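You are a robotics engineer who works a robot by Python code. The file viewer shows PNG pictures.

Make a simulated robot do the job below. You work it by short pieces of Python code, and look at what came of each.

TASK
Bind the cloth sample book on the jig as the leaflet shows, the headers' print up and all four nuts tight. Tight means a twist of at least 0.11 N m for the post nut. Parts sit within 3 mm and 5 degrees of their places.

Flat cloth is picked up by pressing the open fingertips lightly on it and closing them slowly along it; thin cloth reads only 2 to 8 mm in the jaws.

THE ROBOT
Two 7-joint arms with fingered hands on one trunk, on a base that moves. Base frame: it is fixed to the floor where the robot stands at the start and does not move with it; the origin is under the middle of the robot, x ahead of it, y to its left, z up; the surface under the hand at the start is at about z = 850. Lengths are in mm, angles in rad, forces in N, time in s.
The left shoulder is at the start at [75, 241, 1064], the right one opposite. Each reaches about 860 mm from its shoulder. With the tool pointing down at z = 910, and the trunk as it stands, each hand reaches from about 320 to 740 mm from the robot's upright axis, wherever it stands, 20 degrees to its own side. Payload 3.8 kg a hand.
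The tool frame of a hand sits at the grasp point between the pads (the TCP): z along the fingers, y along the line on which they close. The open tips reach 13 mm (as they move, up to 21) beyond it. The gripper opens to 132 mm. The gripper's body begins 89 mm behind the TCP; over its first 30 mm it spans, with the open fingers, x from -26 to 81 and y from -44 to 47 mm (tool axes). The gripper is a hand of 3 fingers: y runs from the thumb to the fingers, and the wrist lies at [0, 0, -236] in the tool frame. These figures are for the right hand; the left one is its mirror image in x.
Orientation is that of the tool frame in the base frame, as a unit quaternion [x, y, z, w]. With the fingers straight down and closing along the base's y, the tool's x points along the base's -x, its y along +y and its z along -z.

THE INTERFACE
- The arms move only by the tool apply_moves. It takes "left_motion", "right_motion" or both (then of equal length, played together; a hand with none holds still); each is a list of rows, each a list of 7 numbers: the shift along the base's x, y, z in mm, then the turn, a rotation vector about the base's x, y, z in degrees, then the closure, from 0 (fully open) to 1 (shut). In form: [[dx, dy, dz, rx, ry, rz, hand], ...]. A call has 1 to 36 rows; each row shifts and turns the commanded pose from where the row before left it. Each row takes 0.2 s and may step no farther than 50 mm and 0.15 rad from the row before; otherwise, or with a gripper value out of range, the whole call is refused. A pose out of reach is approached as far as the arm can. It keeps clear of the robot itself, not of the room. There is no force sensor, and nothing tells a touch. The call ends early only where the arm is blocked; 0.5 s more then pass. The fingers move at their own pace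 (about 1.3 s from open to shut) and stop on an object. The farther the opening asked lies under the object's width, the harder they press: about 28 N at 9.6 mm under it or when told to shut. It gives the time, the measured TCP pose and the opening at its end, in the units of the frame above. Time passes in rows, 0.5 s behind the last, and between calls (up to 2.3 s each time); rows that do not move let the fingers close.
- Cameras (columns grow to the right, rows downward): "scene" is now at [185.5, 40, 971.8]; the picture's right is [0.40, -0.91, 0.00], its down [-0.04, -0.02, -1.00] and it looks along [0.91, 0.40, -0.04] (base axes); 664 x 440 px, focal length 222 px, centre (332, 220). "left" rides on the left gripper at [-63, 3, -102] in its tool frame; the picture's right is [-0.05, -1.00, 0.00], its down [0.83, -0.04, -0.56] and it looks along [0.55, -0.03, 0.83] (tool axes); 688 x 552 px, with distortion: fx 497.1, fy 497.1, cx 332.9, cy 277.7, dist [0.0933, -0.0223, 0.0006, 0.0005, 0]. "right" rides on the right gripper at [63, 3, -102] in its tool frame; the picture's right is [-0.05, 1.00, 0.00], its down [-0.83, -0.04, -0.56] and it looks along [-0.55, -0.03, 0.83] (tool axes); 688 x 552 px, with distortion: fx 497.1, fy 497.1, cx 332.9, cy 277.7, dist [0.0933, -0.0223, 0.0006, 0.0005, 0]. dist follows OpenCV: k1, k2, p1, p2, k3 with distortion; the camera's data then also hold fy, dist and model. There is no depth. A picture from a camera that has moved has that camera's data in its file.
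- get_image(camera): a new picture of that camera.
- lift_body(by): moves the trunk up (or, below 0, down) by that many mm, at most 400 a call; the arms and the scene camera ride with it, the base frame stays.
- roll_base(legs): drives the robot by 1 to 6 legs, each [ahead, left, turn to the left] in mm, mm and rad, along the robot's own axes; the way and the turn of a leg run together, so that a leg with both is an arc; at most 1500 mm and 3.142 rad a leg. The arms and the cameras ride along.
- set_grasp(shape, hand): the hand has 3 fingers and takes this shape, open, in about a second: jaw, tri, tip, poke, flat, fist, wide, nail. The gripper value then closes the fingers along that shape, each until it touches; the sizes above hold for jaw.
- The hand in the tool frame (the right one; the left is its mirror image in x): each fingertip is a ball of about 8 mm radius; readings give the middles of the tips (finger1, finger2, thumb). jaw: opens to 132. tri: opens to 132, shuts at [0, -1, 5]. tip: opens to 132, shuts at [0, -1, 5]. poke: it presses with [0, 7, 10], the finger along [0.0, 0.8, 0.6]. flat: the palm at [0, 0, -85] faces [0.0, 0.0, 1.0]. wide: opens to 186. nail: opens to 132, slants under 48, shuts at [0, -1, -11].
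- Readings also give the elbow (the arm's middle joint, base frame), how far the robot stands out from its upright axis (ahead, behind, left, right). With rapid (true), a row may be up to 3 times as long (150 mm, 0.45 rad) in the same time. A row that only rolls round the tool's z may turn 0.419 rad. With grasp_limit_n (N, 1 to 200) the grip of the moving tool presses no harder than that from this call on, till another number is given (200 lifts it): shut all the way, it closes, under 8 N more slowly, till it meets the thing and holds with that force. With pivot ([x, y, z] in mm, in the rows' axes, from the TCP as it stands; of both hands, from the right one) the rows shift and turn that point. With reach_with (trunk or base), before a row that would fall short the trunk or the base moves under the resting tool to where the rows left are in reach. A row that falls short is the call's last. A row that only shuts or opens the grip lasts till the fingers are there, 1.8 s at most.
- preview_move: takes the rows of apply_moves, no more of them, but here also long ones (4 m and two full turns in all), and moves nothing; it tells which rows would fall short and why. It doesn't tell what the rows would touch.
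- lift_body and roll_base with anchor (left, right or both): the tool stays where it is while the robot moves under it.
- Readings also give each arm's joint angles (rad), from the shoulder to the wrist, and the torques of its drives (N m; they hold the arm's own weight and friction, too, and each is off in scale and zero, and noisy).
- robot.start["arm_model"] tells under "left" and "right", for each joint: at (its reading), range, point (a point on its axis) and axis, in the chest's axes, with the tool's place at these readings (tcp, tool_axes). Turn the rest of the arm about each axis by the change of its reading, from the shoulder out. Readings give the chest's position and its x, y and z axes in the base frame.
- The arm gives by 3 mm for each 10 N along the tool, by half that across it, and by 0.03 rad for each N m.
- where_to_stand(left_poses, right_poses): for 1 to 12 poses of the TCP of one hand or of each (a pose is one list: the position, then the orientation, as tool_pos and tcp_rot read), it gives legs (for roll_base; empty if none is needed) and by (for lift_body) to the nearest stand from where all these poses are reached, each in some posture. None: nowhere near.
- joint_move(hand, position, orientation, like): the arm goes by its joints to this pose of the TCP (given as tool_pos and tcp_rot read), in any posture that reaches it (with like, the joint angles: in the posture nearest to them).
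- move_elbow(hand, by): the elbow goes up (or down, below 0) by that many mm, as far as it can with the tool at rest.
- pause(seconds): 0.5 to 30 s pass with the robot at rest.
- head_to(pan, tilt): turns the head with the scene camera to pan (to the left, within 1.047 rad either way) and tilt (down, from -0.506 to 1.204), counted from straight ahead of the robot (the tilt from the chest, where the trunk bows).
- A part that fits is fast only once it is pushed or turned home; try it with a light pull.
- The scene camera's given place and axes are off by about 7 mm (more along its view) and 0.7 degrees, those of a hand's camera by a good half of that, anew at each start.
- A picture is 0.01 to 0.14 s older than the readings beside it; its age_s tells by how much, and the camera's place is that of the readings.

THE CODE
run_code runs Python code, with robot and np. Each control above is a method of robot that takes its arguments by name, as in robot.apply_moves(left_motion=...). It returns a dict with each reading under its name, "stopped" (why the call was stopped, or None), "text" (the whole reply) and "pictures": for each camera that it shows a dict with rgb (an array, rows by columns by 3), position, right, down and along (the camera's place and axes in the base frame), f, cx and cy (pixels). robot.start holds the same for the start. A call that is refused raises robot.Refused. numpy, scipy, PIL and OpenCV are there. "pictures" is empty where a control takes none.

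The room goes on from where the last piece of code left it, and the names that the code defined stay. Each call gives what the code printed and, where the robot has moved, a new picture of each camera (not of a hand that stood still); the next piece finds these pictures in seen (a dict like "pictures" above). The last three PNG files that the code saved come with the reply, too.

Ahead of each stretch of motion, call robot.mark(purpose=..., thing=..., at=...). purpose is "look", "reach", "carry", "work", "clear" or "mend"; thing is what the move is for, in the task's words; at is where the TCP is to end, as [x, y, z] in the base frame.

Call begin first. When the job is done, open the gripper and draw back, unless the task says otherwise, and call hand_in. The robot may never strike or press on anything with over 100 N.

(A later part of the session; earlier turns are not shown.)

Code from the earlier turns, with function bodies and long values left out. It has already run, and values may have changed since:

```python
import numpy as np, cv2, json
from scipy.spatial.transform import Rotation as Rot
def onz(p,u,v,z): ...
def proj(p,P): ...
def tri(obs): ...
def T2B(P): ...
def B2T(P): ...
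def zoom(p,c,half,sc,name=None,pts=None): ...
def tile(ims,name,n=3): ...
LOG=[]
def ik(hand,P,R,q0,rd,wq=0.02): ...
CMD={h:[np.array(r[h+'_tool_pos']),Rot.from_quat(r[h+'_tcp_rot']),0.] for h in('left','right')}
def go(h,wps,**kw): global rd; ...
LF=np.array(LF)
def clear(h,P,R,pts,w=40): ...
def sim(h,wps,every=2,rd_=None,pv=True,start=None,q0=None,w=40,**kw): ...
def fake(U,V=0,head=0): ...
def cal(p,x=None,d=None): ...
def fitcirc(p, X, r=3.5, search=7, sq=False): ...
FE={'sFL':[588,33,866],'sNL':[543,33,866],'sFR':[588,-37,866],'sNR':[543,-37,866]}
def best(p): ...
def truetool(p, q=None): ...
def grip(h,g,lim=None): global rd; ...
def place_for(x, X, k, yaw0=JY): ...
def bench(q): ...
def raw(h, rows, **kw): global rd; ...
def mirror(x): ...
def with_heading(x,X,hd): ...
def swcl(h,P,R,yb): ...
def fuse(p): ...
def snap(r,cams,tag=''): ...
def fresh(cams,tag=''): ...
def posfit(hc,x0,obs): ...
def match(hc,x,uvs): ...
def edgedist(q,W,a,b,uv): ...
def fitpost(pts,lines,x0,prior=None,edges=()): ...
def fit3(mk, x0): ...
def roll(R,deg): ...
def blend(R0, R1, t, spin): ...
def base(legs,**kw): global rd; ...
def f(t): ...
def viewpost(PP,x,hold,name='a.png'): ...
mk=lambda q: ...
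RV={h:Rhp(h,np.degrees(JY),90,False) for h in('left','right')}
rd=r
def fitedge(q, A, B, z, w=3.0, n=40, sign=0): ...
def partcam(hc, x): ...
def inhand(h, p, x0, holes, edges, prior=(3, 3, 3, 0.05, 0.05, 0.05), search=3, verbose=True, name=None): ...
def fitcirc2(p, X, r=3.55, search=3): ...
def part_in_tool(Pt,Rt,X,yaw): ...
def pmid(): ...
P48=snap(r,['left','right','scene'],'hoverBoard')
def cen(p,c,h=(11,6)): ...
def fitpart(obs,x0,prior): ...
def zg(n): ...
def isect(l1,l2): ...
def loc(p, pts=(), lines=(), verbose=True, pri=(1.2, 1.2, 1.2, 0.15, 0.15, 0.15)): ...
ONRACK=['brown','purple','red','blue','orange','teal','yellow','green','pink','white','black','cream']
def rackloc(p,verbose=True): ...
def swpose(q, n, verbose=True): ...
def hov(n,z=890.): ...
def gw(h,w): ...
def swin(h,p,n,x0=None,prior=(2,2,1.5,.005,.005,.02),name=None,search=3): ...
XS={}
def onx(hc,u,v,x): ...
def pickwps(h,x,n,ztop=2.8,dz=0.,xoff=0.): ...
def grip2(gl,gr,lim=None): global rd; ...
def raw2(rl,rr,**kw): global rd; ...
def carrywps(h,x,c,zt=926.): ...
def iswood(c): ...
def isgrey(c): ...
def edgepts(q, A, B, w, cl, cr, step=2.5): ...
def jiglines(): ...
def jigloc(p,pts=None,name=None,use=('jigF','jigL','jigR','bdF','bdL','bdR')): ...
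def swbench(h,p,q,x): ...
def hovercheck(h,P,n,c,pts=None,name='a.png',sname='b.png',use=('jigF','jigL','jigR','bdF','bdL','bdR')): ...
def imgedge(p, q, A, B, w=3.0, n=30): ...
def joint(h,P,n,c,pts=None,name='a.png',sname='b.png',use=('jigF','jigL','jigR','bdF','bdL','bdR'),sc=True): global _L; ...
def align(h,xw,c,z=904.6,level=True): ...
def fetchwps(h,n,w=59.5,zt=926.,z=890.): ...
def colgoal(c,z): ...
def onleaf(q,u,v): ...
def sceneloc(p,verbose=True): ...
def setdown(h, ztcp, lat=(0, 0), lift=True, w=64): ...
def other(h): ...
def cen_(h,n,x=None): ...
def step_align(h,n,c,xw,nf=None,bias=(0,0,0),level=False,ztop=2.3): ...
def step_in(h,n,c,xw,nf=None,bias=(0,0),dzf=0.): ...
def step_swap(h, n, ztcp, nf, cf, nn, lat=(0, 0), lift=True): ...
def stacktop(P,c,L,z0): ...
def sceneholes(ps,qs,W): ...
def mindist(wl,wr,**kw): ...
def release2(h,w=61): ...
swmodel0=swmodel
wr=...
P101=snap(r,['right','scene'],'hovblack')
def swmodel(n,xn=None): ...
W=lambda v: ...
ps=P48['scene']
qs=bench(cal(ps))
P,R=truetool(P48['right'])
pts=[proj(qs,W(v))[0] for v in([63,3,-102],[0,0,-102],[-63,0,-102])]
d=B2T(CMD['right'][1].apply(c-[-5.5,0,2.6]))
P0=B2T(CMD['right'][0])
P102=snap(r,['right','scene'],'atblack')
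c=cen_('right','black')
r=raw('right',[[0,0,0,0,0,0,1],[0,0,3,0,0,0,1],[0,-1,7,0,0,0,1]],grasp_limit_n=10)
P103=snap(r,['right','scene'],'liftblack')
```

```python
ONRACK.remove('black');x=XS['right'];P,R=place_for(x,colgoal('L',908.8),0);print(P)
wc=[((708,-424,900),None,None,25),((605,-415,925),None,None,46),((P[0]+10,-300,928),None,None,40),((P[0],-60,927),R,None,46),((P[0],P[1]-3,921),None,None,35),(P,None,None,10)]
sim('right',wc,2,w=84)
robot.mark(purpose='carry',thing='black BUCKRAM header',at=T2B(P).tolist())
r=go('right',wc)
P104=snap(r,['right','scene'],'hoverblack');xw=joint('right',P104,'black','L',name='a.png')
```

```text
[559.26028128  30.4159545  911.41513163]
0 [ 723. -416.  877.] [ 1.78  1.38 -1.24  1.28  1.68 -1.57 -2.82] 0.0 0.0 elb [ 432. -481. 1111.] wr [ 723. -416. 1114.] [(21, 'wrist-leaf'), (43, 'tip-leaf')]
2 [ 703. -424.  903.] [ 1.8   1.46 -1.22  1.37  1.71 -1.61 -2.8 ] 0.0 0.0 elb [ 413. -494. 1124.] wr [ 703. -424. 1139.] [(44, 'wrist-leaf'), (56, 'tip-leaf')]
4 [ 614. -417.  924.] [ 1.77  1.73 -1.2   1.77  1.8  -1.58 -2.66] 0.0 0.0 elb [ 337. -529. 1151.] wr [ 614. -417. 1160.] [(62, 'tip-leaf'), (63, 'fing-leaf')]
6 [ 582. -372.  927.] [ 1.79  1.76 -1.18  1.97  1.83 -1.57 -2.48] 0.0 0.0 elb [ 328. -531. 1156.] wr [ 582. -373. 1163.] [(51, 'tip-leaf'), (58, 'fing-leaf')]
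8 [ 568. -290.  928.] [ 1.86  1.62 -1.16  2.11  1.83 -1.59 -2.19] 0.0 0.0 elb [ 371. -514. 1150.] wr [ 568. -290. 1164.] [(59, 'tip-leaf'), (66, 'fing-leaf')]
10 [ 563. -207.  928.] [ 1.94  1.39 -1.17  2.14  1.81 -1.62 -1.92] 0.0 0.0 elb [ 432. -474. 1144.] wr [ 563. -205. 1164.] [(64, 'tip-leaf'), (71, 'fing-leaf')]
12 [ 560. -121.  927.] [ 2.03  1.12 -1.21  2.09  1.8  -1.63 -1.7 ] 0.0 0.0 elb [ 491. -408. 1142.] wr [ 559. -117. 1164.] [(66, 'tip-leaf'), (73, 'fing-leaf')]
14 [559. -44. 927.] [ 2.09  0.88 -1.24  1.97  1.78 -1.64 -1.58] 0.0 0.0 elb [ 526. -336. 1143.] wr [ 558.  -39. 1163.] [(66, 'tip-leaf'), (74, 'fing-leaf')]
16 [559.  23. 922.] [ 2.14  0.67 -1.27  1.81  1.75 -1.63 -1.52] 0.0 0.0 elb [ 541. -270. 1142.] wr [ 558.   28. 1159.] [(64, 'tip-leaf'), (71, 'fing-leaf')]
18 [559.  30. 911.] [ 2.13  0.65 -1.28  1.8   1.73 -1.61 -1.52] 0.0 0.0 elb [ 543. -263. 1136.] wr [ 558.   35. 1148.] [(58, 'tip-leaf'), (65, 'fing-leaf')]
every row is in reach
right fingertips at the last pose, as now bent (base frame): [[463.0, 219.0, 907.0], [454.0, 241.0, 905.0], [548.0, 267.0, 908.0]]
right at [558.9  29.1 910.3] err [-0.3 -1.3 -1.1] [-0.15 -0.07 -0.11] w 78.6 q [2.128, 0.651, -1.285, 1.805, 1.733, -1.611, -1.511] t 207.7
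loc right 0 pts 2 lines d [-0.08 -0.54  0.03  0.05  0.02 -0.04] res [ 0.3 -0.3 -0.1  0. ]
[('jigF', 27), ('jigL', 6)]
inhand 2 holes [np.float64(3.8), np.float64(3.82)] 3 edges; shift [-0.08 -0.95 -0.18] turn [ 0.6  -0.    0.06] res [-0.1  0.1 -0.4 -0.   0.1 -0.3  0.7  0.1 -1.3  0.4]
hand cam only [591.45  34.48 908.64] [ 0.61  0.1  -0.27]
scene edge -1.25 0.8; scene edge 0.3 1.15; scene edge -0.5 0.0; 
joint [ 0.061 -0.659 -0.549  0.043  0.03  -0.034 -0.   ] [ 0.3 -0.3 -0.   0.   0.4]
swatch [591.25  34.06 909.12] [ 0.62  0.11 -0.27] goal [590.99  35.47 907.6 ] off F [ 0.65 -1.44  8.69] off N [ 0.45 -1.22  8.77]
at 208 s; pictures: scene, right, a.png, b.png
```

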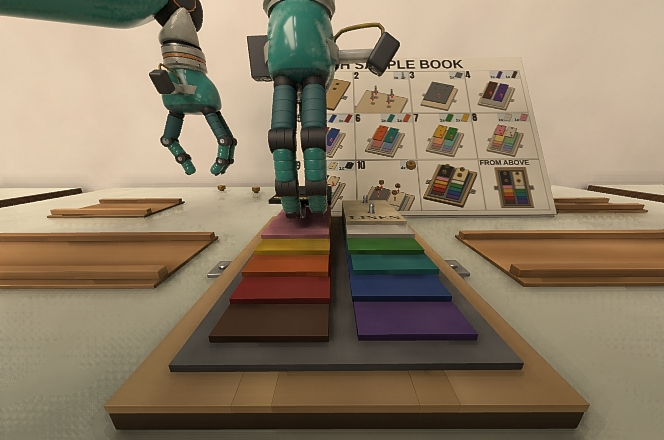

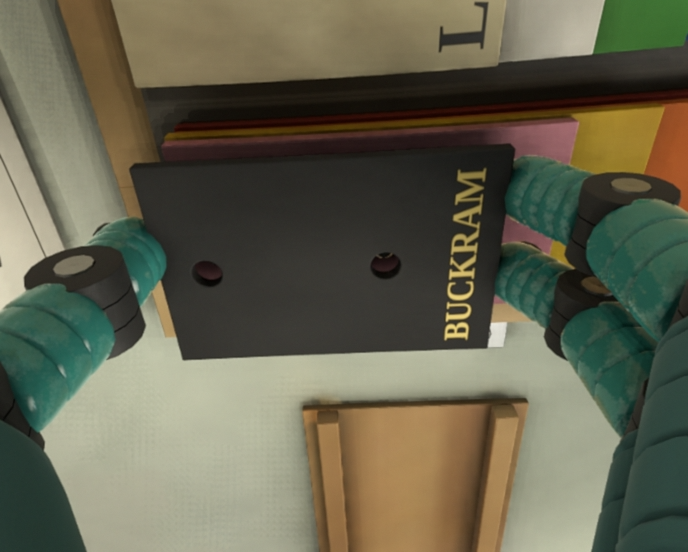

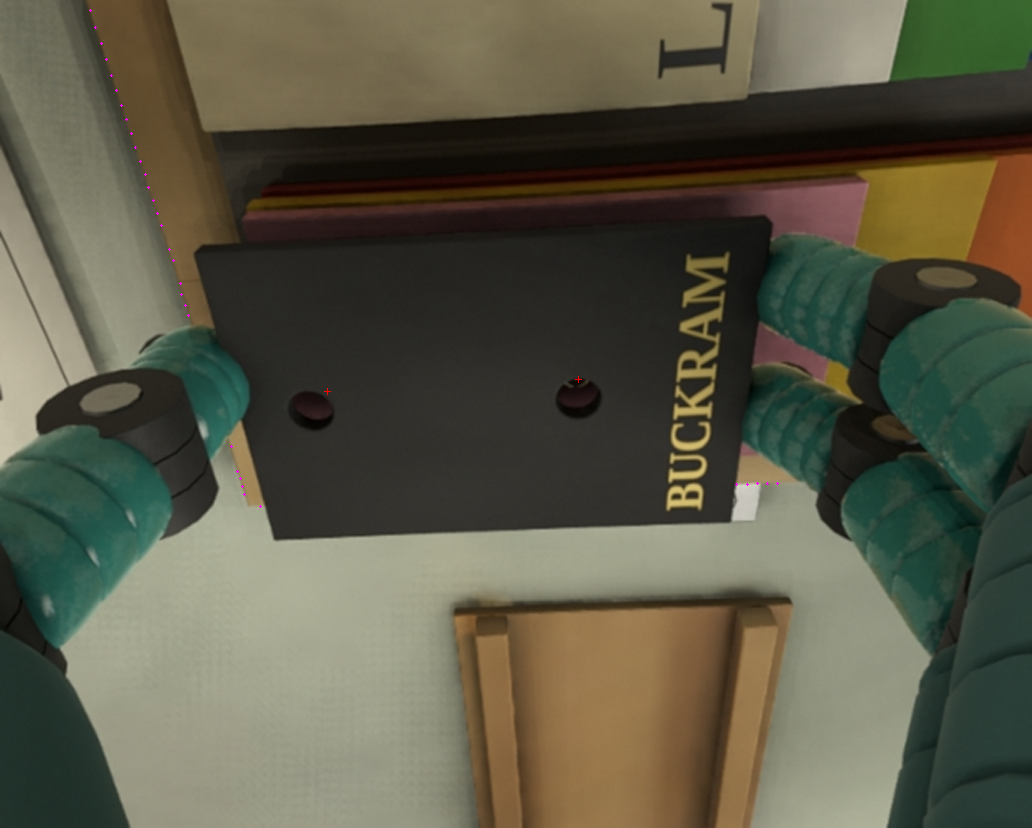

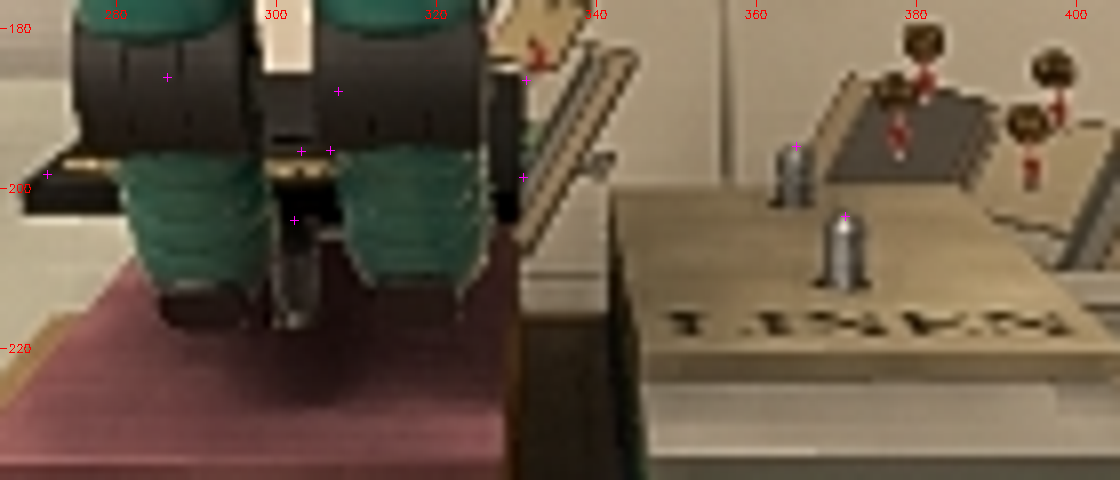

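```python
P105,xw=step_align('right','black','L',xw,None,bias=(0,-.3,-.4))
q=best(P105['right']);zoom(P105['right'],(298,265),(110,30),5,'a.png',pts=[proj(q,T2B(FE[n]))[0] for n in('ptFL','ptNL')]);
```

```text
shift [-0.25  1.41 -3.62] turn [0. 0. 0.]
right at [558.   30.9 907.8] err [-1.  -0.6  0.4] [ 0.01 -0.1  -0.11] w 78.6 q [2.122, 0.648, -1.288, 1.806, 1.726, -1.604, -1.51] t 208.2
loc right 0 pts 2 lines d [-0.06 -1.09  0.1   0.07  0.02 -0.03] res [ 0.2 -0.2 -0.1 -0. ]
[('jigF', 25), ('jigL', 8)]
inhand 2 holes [np.float64(3.77), np.float64(3.8)] 3 edges; shift [-0.02 -0.02 -0.06] turn [ 0.22 -0.05  0.06] res [-0.1  0.1 -0.4 -0.1  0.1 -0.   0.5  0.2 -0.8  0.1]
hand cam only [590.92  35.35 905.23] [ 0.79 -0.03 -0.14]
scene edge -0.95 0.9; scene edge 1.12 0.55; scene edge -0.3 0.05; 
joint [ 0.039 -1.168 -0.251  0.063  0.022 -0.024 -0.   ] [ 0.2 -0.3 -0.1 -0.   0.2]
swatch [590.79  35.11 905.52] [ 0.8  -0.03 -0.14] goal [590.99  35.47 907.6 ] off F [ 0.19 -0.39  5.09] off N [-0.01 -0.28  5.07]
at 208 s; pictures: scene, right, b.png, a.png
```

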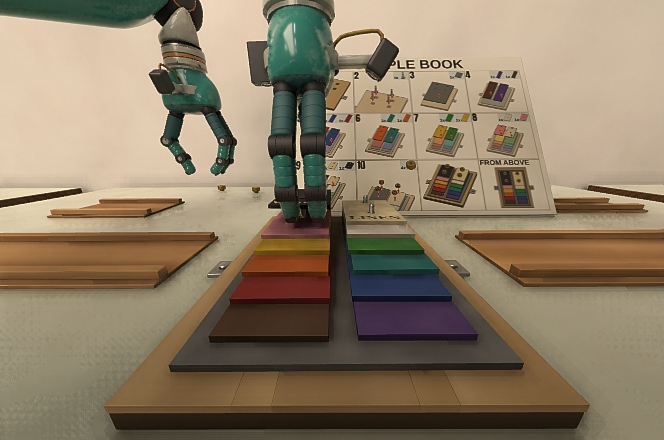

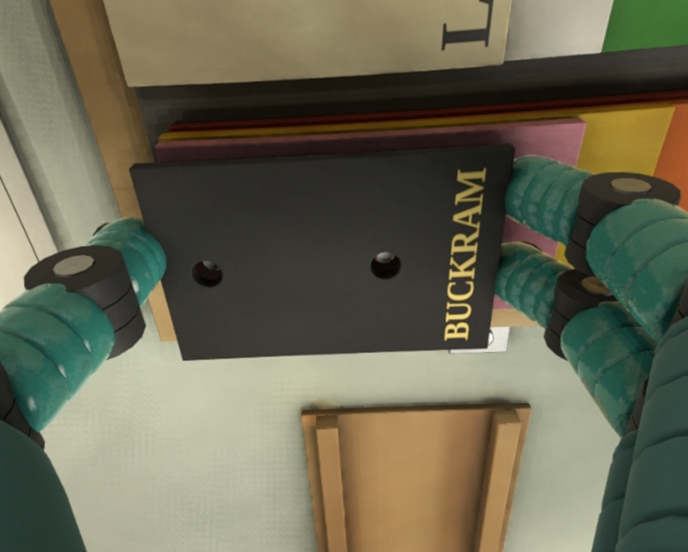

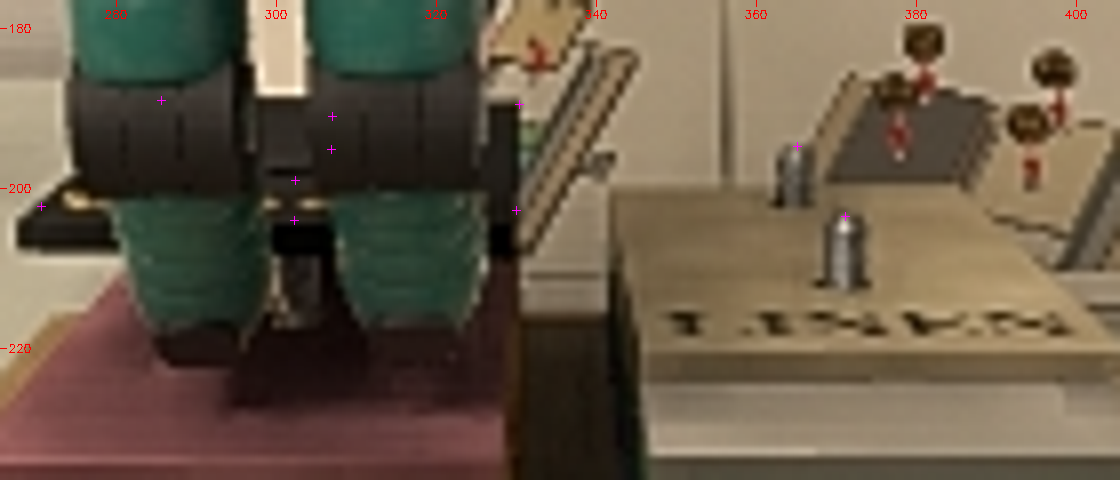

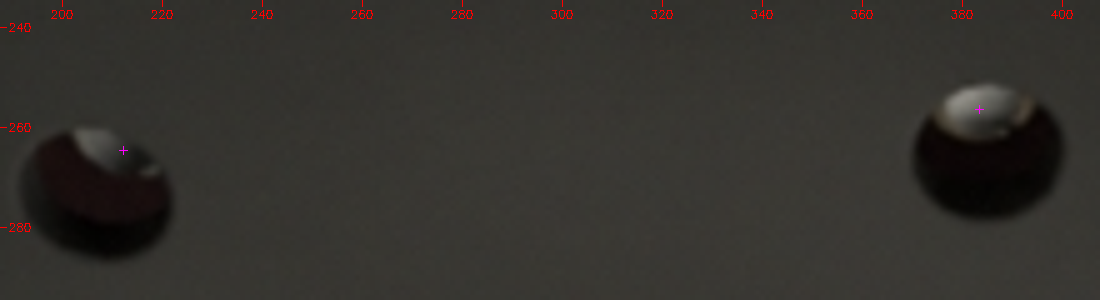

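```python
r=raw('right',[[0,0,-2.5,0,0,0,1],[0,0,-3.1,0,0,0,1]])
P106=snap(r,['right','scene'],'inblack');zoom(P106['right'],(298,265),(110,30),5,'a.png');zoom(P106['scene'],(336,207),(70,30),8,'b.png');
```

```text
right at [558.4  28.2 903.3] err [-0.6 -3.3  1.5] [ 0.2   0.02 -0.11] w 78.6 q [2.114, 0.648, -1.293, 1.812, 1.717, -1.599, -1.508] t 208.9
at 209 s; pictures: scene, right, a.png, b.png
```

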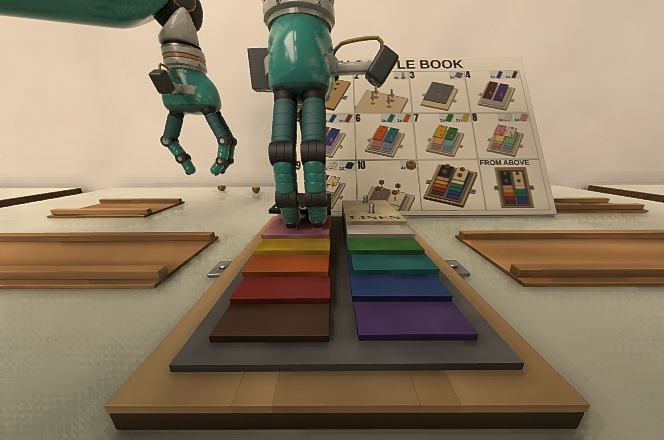

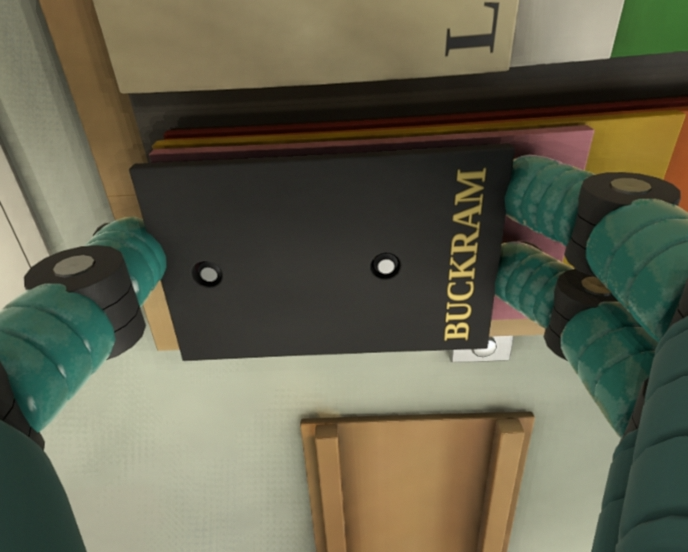

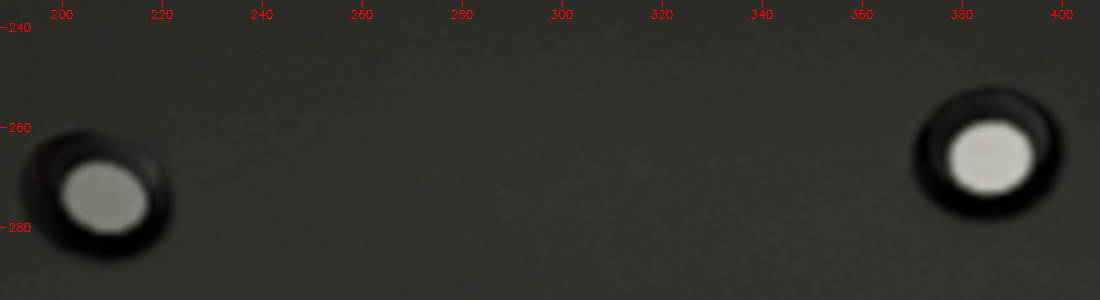

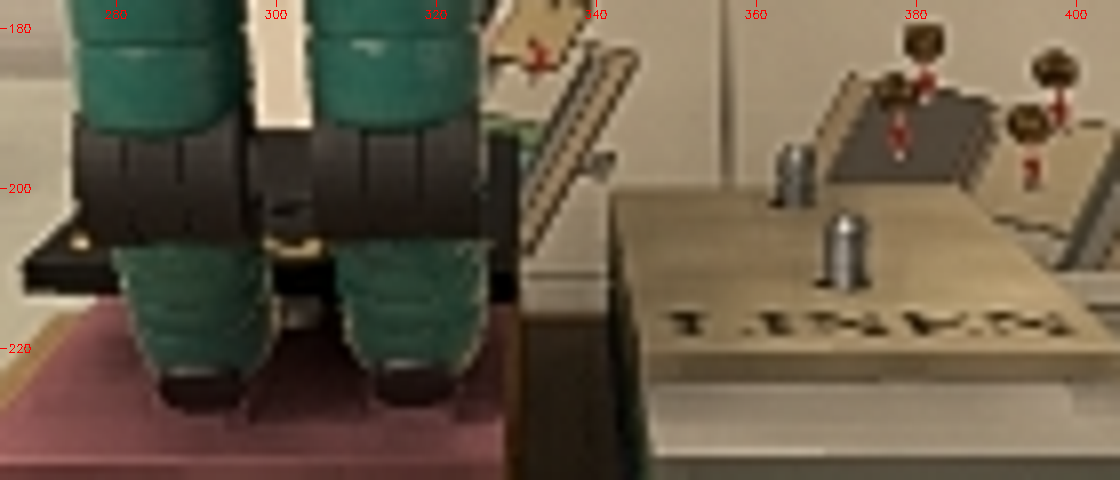

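```python
robot.mark(purpose='clear',thing='black BUCKRAM header',at=CMD['right'][0].tolist())
r=grip('right',gw('right',90))
P107=snap(r,['right','scene'],'relblack');zoom(P107['scene'],(336,207),(70,30),8,'b.png');
print(r['text'])
```

```text
right at [558.8  28.  903.3] err [-0.2 -3.5  1.5] [ 0.04  0.06 -0.11] w 89.6 q [2.114, 0.649, -1.293, 1.81, 1.717, -1.599, -1.51] t 210.0
[[11.0, 51.0, 6.1], [-12.2, 51.9, 6.3], [0.6, -55.5, 4.1]]
clock: 210.0
left_tool_pos: [586.4, 513.3, 925.5]
left_tcp_rot: [0.98, 0.2, 0.0, 0.002]
left_grip_width: 35.2
left_shape: wide
left_fingertips: [[-11.2, 25.1, 4.8], [11.8, 25.4, 4.5], [-0.1, -26.3, 3.8]]
left_joint angles: [1.861, 1.075, -1.054, 1.353, 1.585, -1.768, -0.866]
left_joint torques: [16.24, 5.01, 4.73, 0.24, -0.03, -0.03, 0.0]
left_elbow: [296.2, 573.0, 1106.7]
right_tool_pos: [501.8, 247.4, 903.3]
right_tcp_rot: [0.833, -0.553, 0.009, 0.004]
right_grip_width: 89.6
right_shape: jaw
right_fingertips: [[11.0, 51.0, 6.1], [-12.2, 51.9, 6.3], [0.6, -55.5, 4.1]]
right_joint angles: [2.114, 0.649, -1.293, 1.81, 1.717, -1.599, -1.51]
right_joint torques: [16.03, 3.41, 6.19, -0.6, 0.02, -0.04, -0.35]
right_elbow: [604.9, -27.6, 1130.5]
right joints allow a turn about the tool's z of: [5.061, -1.396]
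trunk travel left (down, up): [-375.0, 107.0]
robot x, y, heading: [127.7, 56.7, 0.406]
stands out: [653.0, 280.0, 480.0, 323.0]
chest position: [165.2, 71.9, 1075.1]
chest axes: [[0.8224, 0.35, -0.4486], [-0.3916, 0.9202, 0.0], [0.4127, 0.1756, 0.8938]]
head pan, tilt: [0.0, 0.3]
at 210 s; pictures: scene, right, b.png
```

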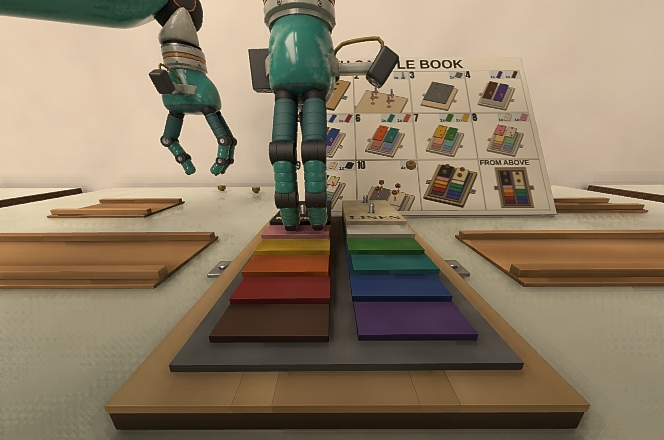

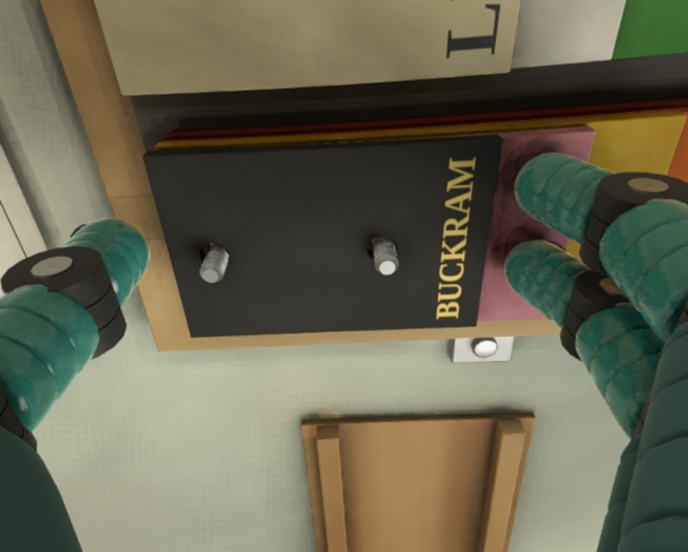

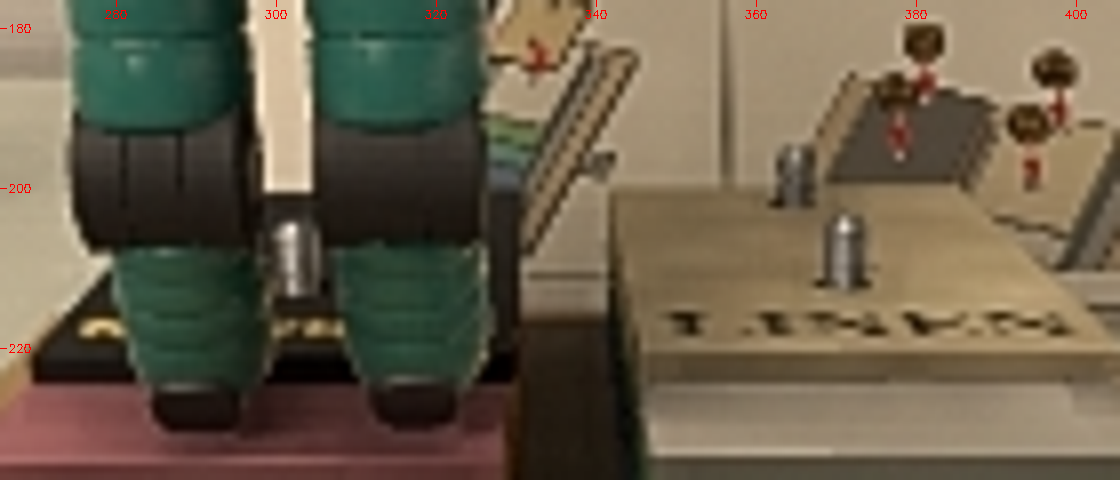

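```python
def prev(h,wps,rolls=()):
    P,R,g=CMD[h];rows=[]
    for X,Rn in wps:
        rows.append(list(map(float,np.r_[T2B(X)-P,np.degrees((Rn*R.inv()).as_rotvec()),g])));P,R=T2B(X),Rn
    for a in rolls: rows.append(list(map(float,np.r_[0,0,0,R.apply([0,0,a]),g])))
    return robot.preview_move(**{h+'_motion':rows})['text'].split('\n')[0]
for U,V in((464,-35),(464,35),(464,65),(440,-35)):
    print('right',U,V,prev('right',[((559,30,930),CMD['right'][1]),((U,V,930),RV['right']),((U,V,907),RV['right'])],[-75,-75,75,75,75,75]))
print('left',prev('left',[((520,260,930),RV['left']),((464,235,907),RV['left'])],[-75,-75,75,75,75,75]))
print(LF)
seen_=set()
for p in LOG:
    if p['cam']=='scene':
        k=tuple((B2T(p['position'])/25).round())+tuple((B2T(p['along'])*10).round())
        if k not in seen_: seen_.add(k);print(p['id'],p['tag'],B2T(p['position']).round(),proj(bench(cal(p)),[820,-350,1115])[0].round())
```

```text
right 464 -35 every row is in reach
right 464 35 every row is in reach
right 464 65 every row is in reach
right 440 -35 every row is in reach
left every row is in reach
[[ 657.         -352.          852.        ]
 [ 657.         -344.14814815  852.        ]
 [ 657.         -336.2962963   852.        ]
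 ...
 [ 805.36363636 -266.         1028.72727273]
 [ 801.18181818 -266.         1048.36363636]
 [ 797.         -266.         1068.        ]]
0 start [186. -37. 972.] [447. 159.]
3 stand1 [385.  -0. 946.] [543.  47.]
15 pan [181.   1. 956.] [635.  89.]
16 pan [ 160. -107.  956.] [234. 116.]
77 overR [335.  -0. 946.] [518.  58.]
at 210 s; pictures: scene
```

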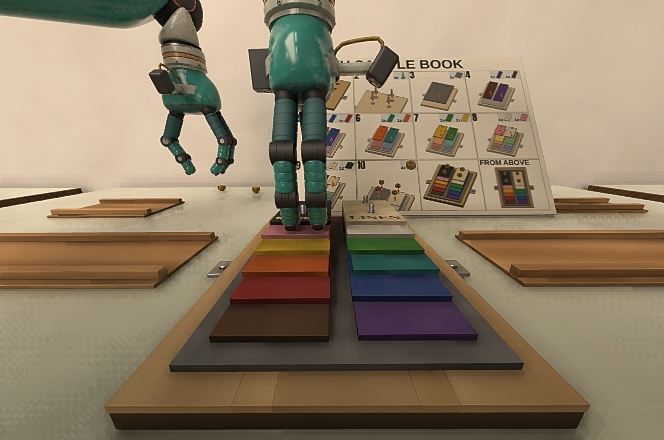

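```python
for U,V in((420,0),(400,0),(380,0),(360,0)):
    print('right',U,V,prev('right',[((559,30,930),CMD['right'][1]),((U,V,930),RV['right']),((U,V,907),RV['right'])],[-75,-75,75,75,75,75]))
ims=[]
for i in(0,3,16,15,P107['scene']['id']):
    p=LOG[i];c=proj(bench(cal(p)),[820,-360,1115])[0];ims.append(zoom(p,c,20,8))
tile(ims,'a.png',3)
```

```text
right 420 0 every row is in reach
right 400 0 right hand would fall short: row 9 (row 9: the arm would meet the robot's body; short by 0.0 mm and 1.309 rad; another posture of the arm reaches the last pose; with reach_with the robot looks for a place from which the rows are in reach)
right 380 0 right hand would fall short: row 4, 5, 6, 7, 8, 9 (row 4: the arm would meet the robot's body; short by 2.0 mm and 1.309 rad; another posture of the arm reaches the last pose; with reach_with the robot looks for a place from which the rows are in reach)
right 360 0 right hand would fall short: row 2, 3, 4, 5, 6, 7, 8, 9 (row 2: the arm would meet the robot's body; short by 16.0 mm and 0.122 rad; another posture of the arm reaches the last pose; with reach_with the robot looks for a place from which the rows are in reach)
at 210 s; pictures: scene, a.png
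```

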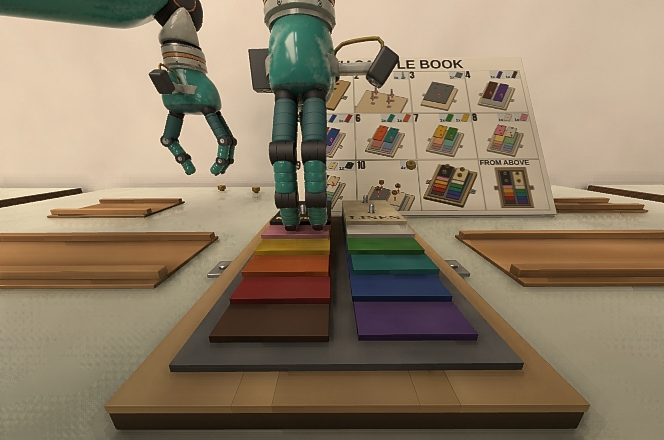

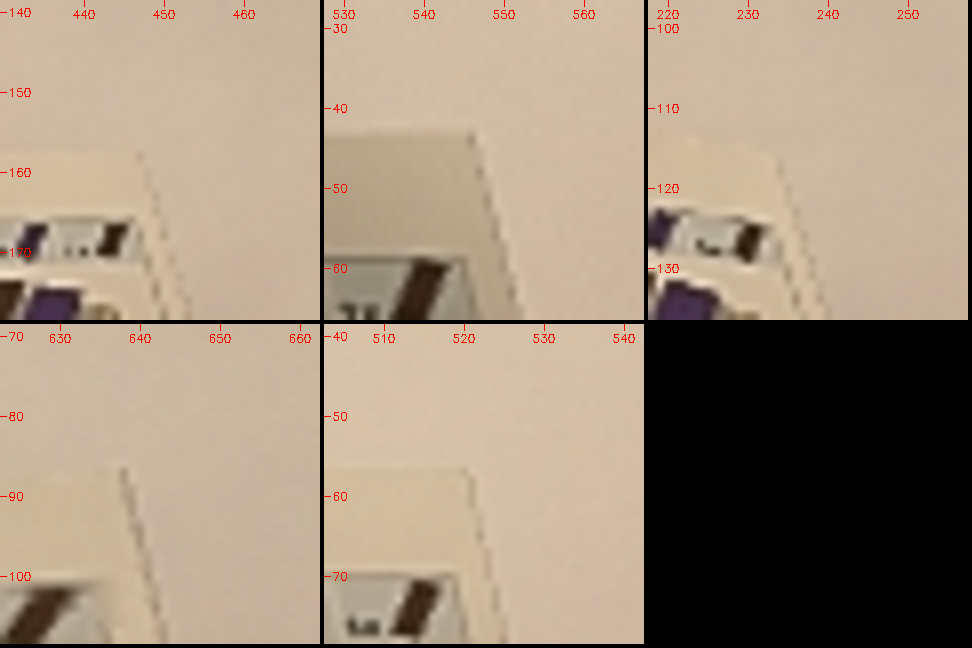

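```python
X,res=tri([(bench(cal(LOG[i])),*uv) for i,uv in((0,(447,157)),(3,(546,43)),(16,(233.7,116)),(15,(638,86.5)),(P107['scene']['id'],(520.2,56.4)))]);print(X.round(1),res)
def caps(h,P,R,pts,w=40):
    sg=1 if h=='right' else -1
    W=lambda v:B2T(P+R.apply(v))
    c=[('upper',pts[1],pts[3],60),('fore',pts[3],pts[5],50),('wrist',pts[5],W([0,0,-125]),45),('cam',W([sg*65,0,-105]),W([sg*85,0,-130]),18),('box',W([-sg*42,0,-105]),W([-sg*42,0,-130]),16)]
    for x,y in((12,1),(-12,1),(0,-1)):
        c.append(('fing',W([x,y*32,-90]),W([x,y*(w/2+28),-40]),13));c.append(('tip',W([x,y*(w/2+28),-40]),W([x,y*(w/2+8),5]),9))
    return c
q0=np.array(rd['right_joint angles'])
for U,V in((225,0),(225,-30),(225,-60),(225,-100),(225,-150)):
    f=fake(U,V);o=[]
    for n in('nutR1','nutR2'):
        for tilt in(0,4):
            R=Rot.from_rotvec(T2B([0,-np.radians(tilt),0]))*RV['right']
            for z in(865,900):
                P=T2B(np.r_[FE[n][:2],z]);q,e,ea,pts=ik('right',P,R,np.array([1.85,1.3,-1.37,.9,1.7,-1.55,-1.4]),f,wq=.003)
                if z==865: o.append('%s t%d e%.0f q4 %.2f elb %s %s'%(n[3:],tilt,e+ea*4,q[3],pts[3].round(),clear('right',P,R,pts,30)))
    print(U,V);print('  '+'\n  '.join(o))
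    for n in('nutL1','nutL2'):
        P=T2B(np.r_[FE[n][:2],865]);q,e,ea,pts=ik('left',P,RV['left'],np.array([1.86,1.07,-1.05,1.,1.58,-1.6,-1.]),f,wq=.003);print('  ',n,round(e+ea*4),q[3].round(2),pts[3].round(),clear('left',P,RV['left'],pts,30))
```

```text
[ 808.8 -345.4 1115.6] [array([0.1, 0.5]), array([0. , 0.3]), array([-0. , -1.2]), array([-1. ,  0.7]), array([0.2, 0.1])]
225 0
  R1 t0 e4 q4 0.19 elb [ 614. -349. 1092.] [(16, 'fore-leaf'), (42, 'fing-table')]
  R1 t4 e0 q4 0.58 elb [ 586. -406. 1098.] [(40, 'fore-leaf'), (41, 'fing-table')]
  R2 t0 e0 q4 0.64 elb [ 595. -390. 1099.] [(-1, 'fore-leaf'), (39, 'wrist-leaf')]
  R2 t4 e0 q4 0.83 elb [ 579. -417. 1102.] [(5, 'fore-leaf'), (28, 'wrist-leaf')]
   nutL1 0 0.97 [ 622.  332. 1080.] [(42, 'fing-table'), (42, 'fing-table')]
   nutL2 0 0.59 [ 623.  330. 1085.] [(42, 'fing-table'), (42, 'fing-table')]
225 -30
  R1 t0 e0 q4 0.47 elb [ 603. -405. 1096.] [(37, 'fore-leaf'), (42, 'fing-table')]
  R1 t4 e0 q4 0.72 elb [ 582. -441. 1100.] [(41, 'fing-table'), (42, 'fing-table')]
  R2 t0 e0 q4 0.74 elb [ 595. -420. 1101.] [(7, 'fore-leaf'), (39, 'wrist-leaf')]
  R2 t4 e0 q4 0.90 elb [ 581. -443. 1104.] [(10, 'fore-leaf'), (28, 'wrist-leaf')]
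   nutL1 0 0.97 [ 616.  320. 1081.] [(42, 'fing-table'), (42, 'fing-table')]
   nutL2 0 0.52 [ 621.  304. 1086.] [(42, 'fing-table'), (42, 'fing-table')]
225 -60
  R1 t0 e0 q4 0.63 elb [ 599. -443. 1099.] [(42, 'fing-table'), (42, 'fing-table')]
  R1 t4 e0 q4 0.82 elb [ 583. -471. 1102.] [(41, 'fing-table'), (42, 'fing-table')]
  R2 t0 e0 q4 0.81 elb [ 598. -445. 1102.] [(12, 'fore-leaf'), (39, 'wrist-leaf')]
  R2 t4 e0 q4 0.96 elb [ 585. -467. 1104.] [(14, 'fore-leaf'), (28, 'wrist-leaf')]
   nutL1 0 0.97 [ 610.  305. 1081.] [(42, 'fing-table'), (42, 'fing-table')]
   nutL2 0 0.38 [ 623.  269. 1089.] [(42, 'fing-table'), (42, 'fing-table')]
225 -100
  R1 t0 e0 q4 0.75 elb [ 600. -481. 1101.] [(42, 'fing-table'), (42, 'fing-table')]
  R1 t4 e0 q4 0.91 elb [ 586. -505. 1104.] [(41, 'fing-table'), (42, 'fing-table')]
  R2 t0 e0 q4 0.87 elb [ 603. -474. 1103.] [(18, 'fore-leaf'), (39, 'wrist-leaf')]
  R2 t4 e0 q4 1.01 elb [ 592. -495. 1105.] [(17, 'fore-leaf'), (28, 'wrist-leaf')]
   nutL1 0 0.94 [ 602.  281. 1082.] [(42, 'fing-table'), (42, 'fing-table')]
   nutL2 7 0.19 [ 625.  220. 1092.] [(42, 'fing-table'), (42, 'fing-table')]
225 -150
  R1 t0 e0 q4 0.83 elb [ 606. -518. 1102.] [(42, 'fing-table'), (42, 'fing-table')]
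  R1 t4 e0 q4 0.98 elb [ 595. -540. 1104.] [(41, 'fing-table'), (42, 'fing-table')]
  R2 t0 e0 q4 0.90 elb [ 612. -504. 1103.] [(23, 'fore-leaf'), (39, 'wrist-leaf')]
  R2 t4 e0 q4 1.04 elb [ 603. -524. 1105.] [(20, 'fore-leaf'), (28, 'wrist-leaf')]
   nutL1 0 0.87 [ 594.  246. 1083.] [(42, 'fing-table'), (42, 'fing-table')]
   nutL2 21 0.19 [ 618.  193. 1091.] [(42, 'fing-table'), (42, 'fing-table')]
at 210 s; pictures: none, as the robot has not moved
```

```python
P0=B2T(CMD['right'][0]);Rz=lambda a:Rot.from_rotvec([0,0,a])
wr=[(np.r_[P0[:2],924],None,None,20),((560,-80,930),Rz(1.25)*RV['right'],gw('right',75)),((600,-380,932),Rz(.25)*RV['right'],gw('right',40),46),((680,-445,925),RV['right'],gw('right',32),40)]
sim('right',wr,2,w=50,astep=.135)
robot.mark(purpose='reach',thing='post nuts',at=T2B([765,-485,925]).tolist())
r=go('right',wr,astep=.135)
P108=snap(r,['right','scene'],'preNuts')
b=B2T(np.r_[r['robot x, y, heading'][:2],0]);print(b)
r=base([[float(224-b[0]),float(-40-b[1]),0.]])
P109=snap(r,['left','right','scene'],'standNuts');print(r['text'])
```

```text
0 [559.  32. 902.] [ 2.11  0.64 -1.3   1.8   1.72 -1.6  -1.51] 0.0 0.0 elb [ 545. -262. 1132.] wr [ 558.   36. 1138.] [(70, 'tip-leaf'), (74, 'fing-leaf')]
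2 [559.  29. 925.] [ 2.15  0.66 -1.27  1.79  1.76 -1.63 -1.49] 0.0 0.0 elb [ 542. -264. 1145.] wr [ 558.   34. 1161.] [(83, 'tip-leaf'), (87, 'fing-leaf')]
4 [560. -49. 929.] [ 2.1   0.9  -1.25  1.98  1.79 -1.62 -1.35] 0.0 0.0 elb [ 523. -344. 1147.] wr [ 560.  -48. 1166.] [(85, 'tip-leaf'), (90, 'fing-leaf')]
6 [ 562. -130.  931.] [ 2.04  1.16 -1.23  2.1   1.82 -1.6  -1.25] 0.0 0.0 elb [ 484. -418. 1150.] wr [ 562. -130. 1167.] [(87, 'tip-leaf'), (92, 'fing-leaf')]
8 [ 568. -211.  931.] [ 1.99  1.4  -1.23  2.13  1.83 -1.59 -1.22] 0.0 0.0 elb [ 429. -476. 1154.] wr [ 568. -211. 1168.] [(86, 'tip-leaf'), (94, 'fing-leaf')]
10 [ 578. -290.  932.] [ 1.94  1.6  -1.25  2.07  1.84 -1.58 -1.23] 0.0 0.0 elb [ 377. -511. 1158.] wr [ 578. -290. 1168.] [(83, 'tip-leaf'), (94, 'fing-leaf')]
12 [ 593. -359.  932.] [ 1.9   1.71 -1.28  1.95  1.83 -1.57 -1.22] 0.0 0.0 elb [ 345. -525. 1160.] wr [ 593. -359. 1168.] [(84, 'tip-leaf'), (85, 'tip-leaf')]
14 [ 628. -413.  930.] [ 1.88  1.69 -1.3   1.73  1.81 -1.58 -1.22] 0.0 0.0 elb [ 350. -524. 1156.] wr [ 628. -413. 1166.] [(55, 'tip-leaf'), (72, 'fing-leaf')]
16 [ 680. -445.  925.] [ 1.88  1.56 -1.32  1.43  1.77 -1.6  -1.26] 0.0 0.0 elb [ 388. -507. 1146.] wr [ 680. -445. 1161.] [(38, 'fing-leaf'), (42, 'tip-leaf')]
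every row is in reach
right fingertips at the last pose, as now bent (base frame): [[770.0, -98.0, 920.0], [792.0, -88.0, 920.0], [823.0, -192.0, 922.0]]
right at [ 678.8 -446.6  924.5] err [-1.2 -1.6 -0.5] [ 0.27  0.18 -0.06] w 31.1 q [1.869, 1.559, -1.306, 1.419, 1.772, -1.613, -1.271] t 213.7
[139.71500186   1.37777204   0.        ]
clock: 216.8
left_tool_pos: [664.9, 507.7, 924.2]
left_tcp_rot: [0.98, 0.2, -0.001, 0.002]
left_grip_width: 35.2
left_shape: wide
left_fingertips: [[-11.2, 25.1, 4.8], [11.8, 25.4, 4.5], [-0.1, -26.3, 3.8]]
left_joint angles: [1.861, 1.073, -1.056, 1.351, 1.585, -1.768, -0.866]
left_joint torques: [16.11, 4.78, 4.75, -0.04, 0.01, -0.12, 0.0]
left_elbow: [378.6, 571.1, 1100.4]
right_tool_pos: [877.7, -145.6, 925.6]
right_tcp_rot: [-0.201, 0.98, 0.002, -0.001]
right_grip_width: 31.2
right_shape: jaw
right_fingertips: [[12.7, 24.6, 5.1], [-12.0, 23.5, 4.9], [-0.1, -24.4, 4.2]]
right_joint angles: [1.869, 1.56, -1.304, 1.421, 1.77, -1.611, -1.269]
right_joint torques: [12.46, 4.98, 5.56, -1.04, 0.03, -0.07, -0.24]
right_elbow: [634.2, -317.8, 1146.2]
trunk travel left (down, up): [-376.0, 105.0]
robot x, y, heading: [202.2, 49.7, 0.404]
stands out: [654.0, 280.0, 479.0, 575.0]
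chest position: [241.9, 67.7, 1075.5]
chest axes: [[0.823, 0.3487, -0.4485], [-0.3902, 0.9207, -0.0002], [0.4129, 0.1751, 0.8938]]
head pan, tilt: [-0.002, 0.3]
stopped in leg 1: the robot was blocked; the commanded pose is now the measured one
left at [811.8 202.2 924.2] err [ 2.  -0.4 -0.3] [-0.2   0.16 -0.  ] w 35.2 q [1.861, 1.073, -1.056, 1.351, 1.585, -1.768, -0.866] t 216.8
right at [ 747.9 -481.9  925.6] err [ 0.9 -0.1  0.2] [0.25 0.07 0.11] w 31.2 q [1.869, 1.56, -1.304, 1.421, 1.77, -1.611, -1.269] t 216.8
base [205.3 -34.6   0. ] 0.404
clock: 216.8
left_tool_pos: [664.9, 507.7, 924.2]
left_tcp_rot: [0.98, 0.2, -0.001, 0.002]
left_grip_width: 35.2
left_shape: wide
left_fingertips: [[-11.2, 25.1, 4.8], [11.8, 25.4, 4.5], [-0.1, -26.3, 3.8]]
left_joint angles: [1.861, 1.073, -1.056, 1.351, 1.585, -1.768, -0.866]
left_joint torques: [16.11, 4.78, 4.75, -0.04, 0.01, -0.12, 0.0]
left_elbow: [378.6, 571.1, 1100.4]
right_tool_pos: [877.7, -145.6, 925.6]
right_tcp_rot: [-0.201, 0.98, 0.002, -0.001]
right_grip_width: 31.2
right_shape: jaw
right_fingertips: [[12.7, 24.6, 5.1], [-12.0, 23.5, 4.9], [-0.1, -24.4, 4.2]]
right_joint angles: [1.869, 1.56, -1.304, 1.421, 1.77, -1.611, -1.269]
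right_joint torques: [12.46, 4.98, 5.56, -1.04, 0.03, -0.07, -0.24]
right_elbow: [634.2, -317.8, 1146.2]
trunk travel left (down, up): [-376.0, 105.0]
robot x, y, heading: [202.2, 49.7, 0.404]
stands out: [654.0, 280.0, 479.0, 575.0]
chest position: [241.9, 67.7, 1075.5]
chest axes: [[0.823, 0.3487, -0.4485], [-0.3902, 0.9207, -0.0002], [0.4129, 0.1751, 0.8938]]
head pan, tilt: [-0.002, 0.3]
stopped in leg 1: the robot was blocked; the commanded pose is now the measured one
at 217 s; pictures: scene, right, left
```

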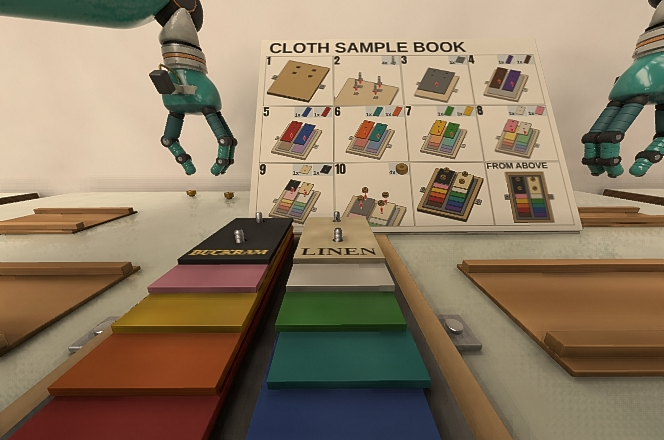

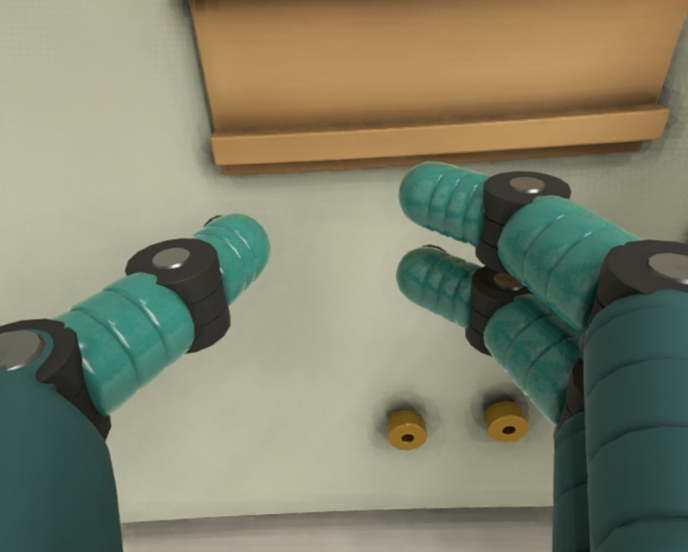

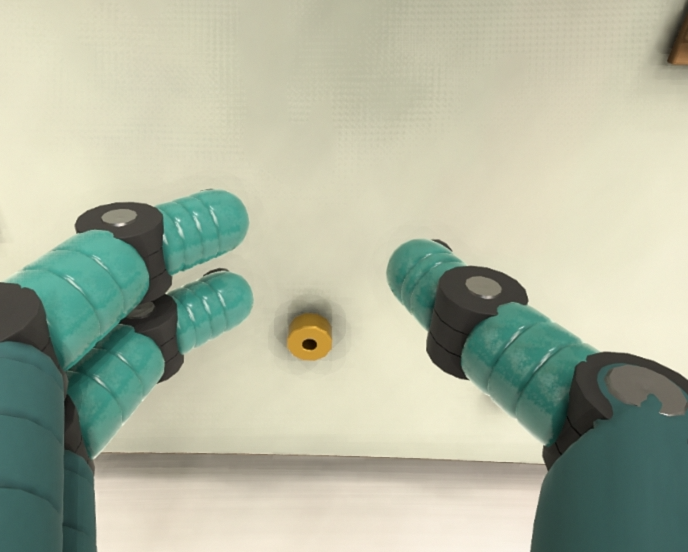

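```python
ps=P109['scene'];qs=bench(cal(ps));print(qs['position'].round(1))
zoom(ps,(290,228),(75,30),8,'a.png',pts=[proj(qs,FE['pt'+k])[0] for k in('FL','FR','NL','NR')]+[proj(qs,FE[k])[0] for k in('jigFR',)])
for h,ns in(('left',['nutL1']),('right',['nutR1','nutR2'])):
    q=cal(P109[h])
    for n in ns:
        f=fitcirc(q,FE[n],3.1,7,False);print(n,np.round(FE[n],1),f and (f[0].round(1),round(f[1],2),round(f[2],2)))
print(onz(qs,454,327,856).round(1))
for n,h in(('nutL1','left'),('nutL2','left'),('nutR1','right'),('nutR2','right')):
    for tilt in(0,2,4,6,8):
        R=Rot.from_rotvec(T2B([0,-np.radians(tilt),0]))*RV[h];t=prev(h,[(np.r_[FE[n][:2]-[20,0],895],R),(np.r_[FE[n][:2],885],R),(np.r_[FE[n][:2],865],R)])
        print(n,tilt,t[:150])
        if 'every' in t: break
```

```text
[395.6 -28.7 954.1]
nutL1 [888.6 198.9 863.8] (array([886.1, 198.9, 863.8]), np.float64(3.1), np.float64(0.09))
nutR1 [ 897.7 -454.3  863.8] (array([ 895.1, -452.2,  863.8]), np.float64(2.99), np.float64(0.19))
nutR2 [ 893.9 -404.9  863.8] (array([ 891.4, -402.8,  863.8]), np.float64(2.97), np.float64(0.12))
[498.6 -99.3 856. ]
Traceback (most recent call last):
  File "code172", line 10, in <module>
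    R=Rot.from_rotvec(T2B([0,-np.radians(tilt),0]))*RV[h];t=prev(h,[(np.r_[FE[n][:2]-[20,0],895],R),(np.r_[FE[n][:2],885],R),(np.r_[FE[n][:2],865],R)])
                                                                           ~~~~~~~~~^~~~~~~
TypeError: unsupported operand type(s) for -: 'list' and 'list'
at 217 s; pictures: a.png
```

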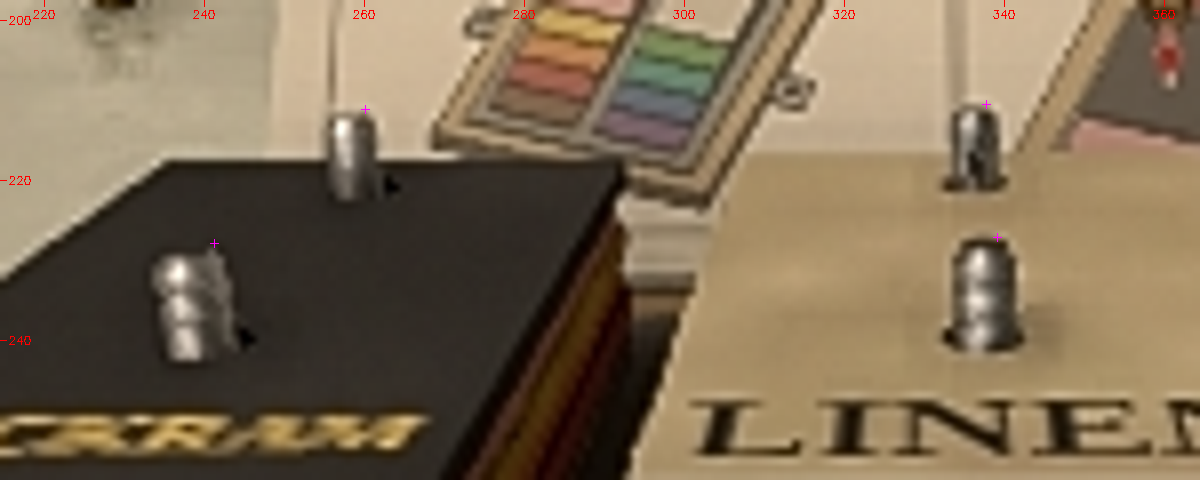

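```python
for n in FE: FE[n]=np.array(FE[n],float)+[-2.5,1.1,0]
LF=LF+[-2.5,1.1,0]
for n,h in(('nutL1','left'),('nutL2','left'),('nutR1','right'),('nutR2','right')):
    for tilt in(0,2,4,6,8):
        R=Rot.from_rotvec(T2B([0,-np.radians(tilt),0]))*RV[h];t=prev(h,[(np.r_[FE[n][:2]-[20,0],895],R),(np.r_[FE[n][:2],885],R),(np.r_[FE[n][:2],865],R)])
        q,e,ea,pts=ik(h,T2B(np.r_[FE[n][:2],865]),R,np.array(rd[h+'_joint angles']),rd,wq=.003)
        print(n,tilt,t[:130],q.round(2),pts[3].round(),clear(h,T2B(np.r_[FE[n][:2],865]),R,pts,30))
        if 'every' in t and q[3]>.55: break
```

```text
nutL1 0 every row is in reach [ 1.88  0.82 -1.14  0.85  1.48 -1.65 -1.13] [ 605.  301. 1080.] [(42, 'fing-table'), (42, 'fing-table')]
nutL2 0 left hand would fall short: row 2, 3 (row 2: the arm is stretched; short by 10.0 mm and 0.0 rad; the last pose is in reach with th [ 1.99  0.7  -1.45  0.19  1.73 -1.57 -1.64] [ 617.  253. 1092.] [(42, 'fing-table'), (42, 'fing-table')]
nutL2 2 every row is in reach [ 1.93  0.77 -1.16  0.36  1.47 -1.59 -1.55] [ 611.  279. 1089.] [(42, 'fing-table'), (42, 'fing-table')]
nutL2 4 every row is in reach [ 1.89  0.85 -1.14  0.55  1.47 -1.56 -1.45] [ 602.  309. 1085.] [(41, 'fing-table'), (42, 'fing-table')]
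nutR1 0 right hand would fall short: row 2, 3 (row 2: the arm is stretched; short by 11.0 mm and 0.0 rad; the last pose is in reach with t [ 1.96  0.81 -1.5   0.19  1.79 -1.56 -1.77] [ 603. -364. 1092.] [(23, 'fore-leaf'), (42, 'fing-table')]
nutR1 2 every row is in reach [ 1.93  0.88 -1.38  0.33  1.68 -1.55 -1.7 ] [ 596. -386. 1094.] [(32, 'fore-leaf'), (42, 'fing-table')]
nutR1 4 every row is in reach [ 1.91  0.98 -1.36  0.54  1.68 -1.5  -1.59] [ 582. -416. 1097.] [(41, 'fing-table'), (42, 'fing-table')]
nutR1 6 every row is in reach [ 1.89  1.04 -1.35  0.66  1.68 -1.46 -1.53] [ 572. -434. 1098.] [(41, 'fing-table'), (42, 'fing-table')]
nutR2 0 every row is in reach [ 1.94  0.91 -1.38  0.55  1.68 -1.57 -1.5 ] [ 593. -393. 1098.] [(0, 'fore-leaf'), (39, 'wrist-leaf')]
at 217 s; pictures: scene
```

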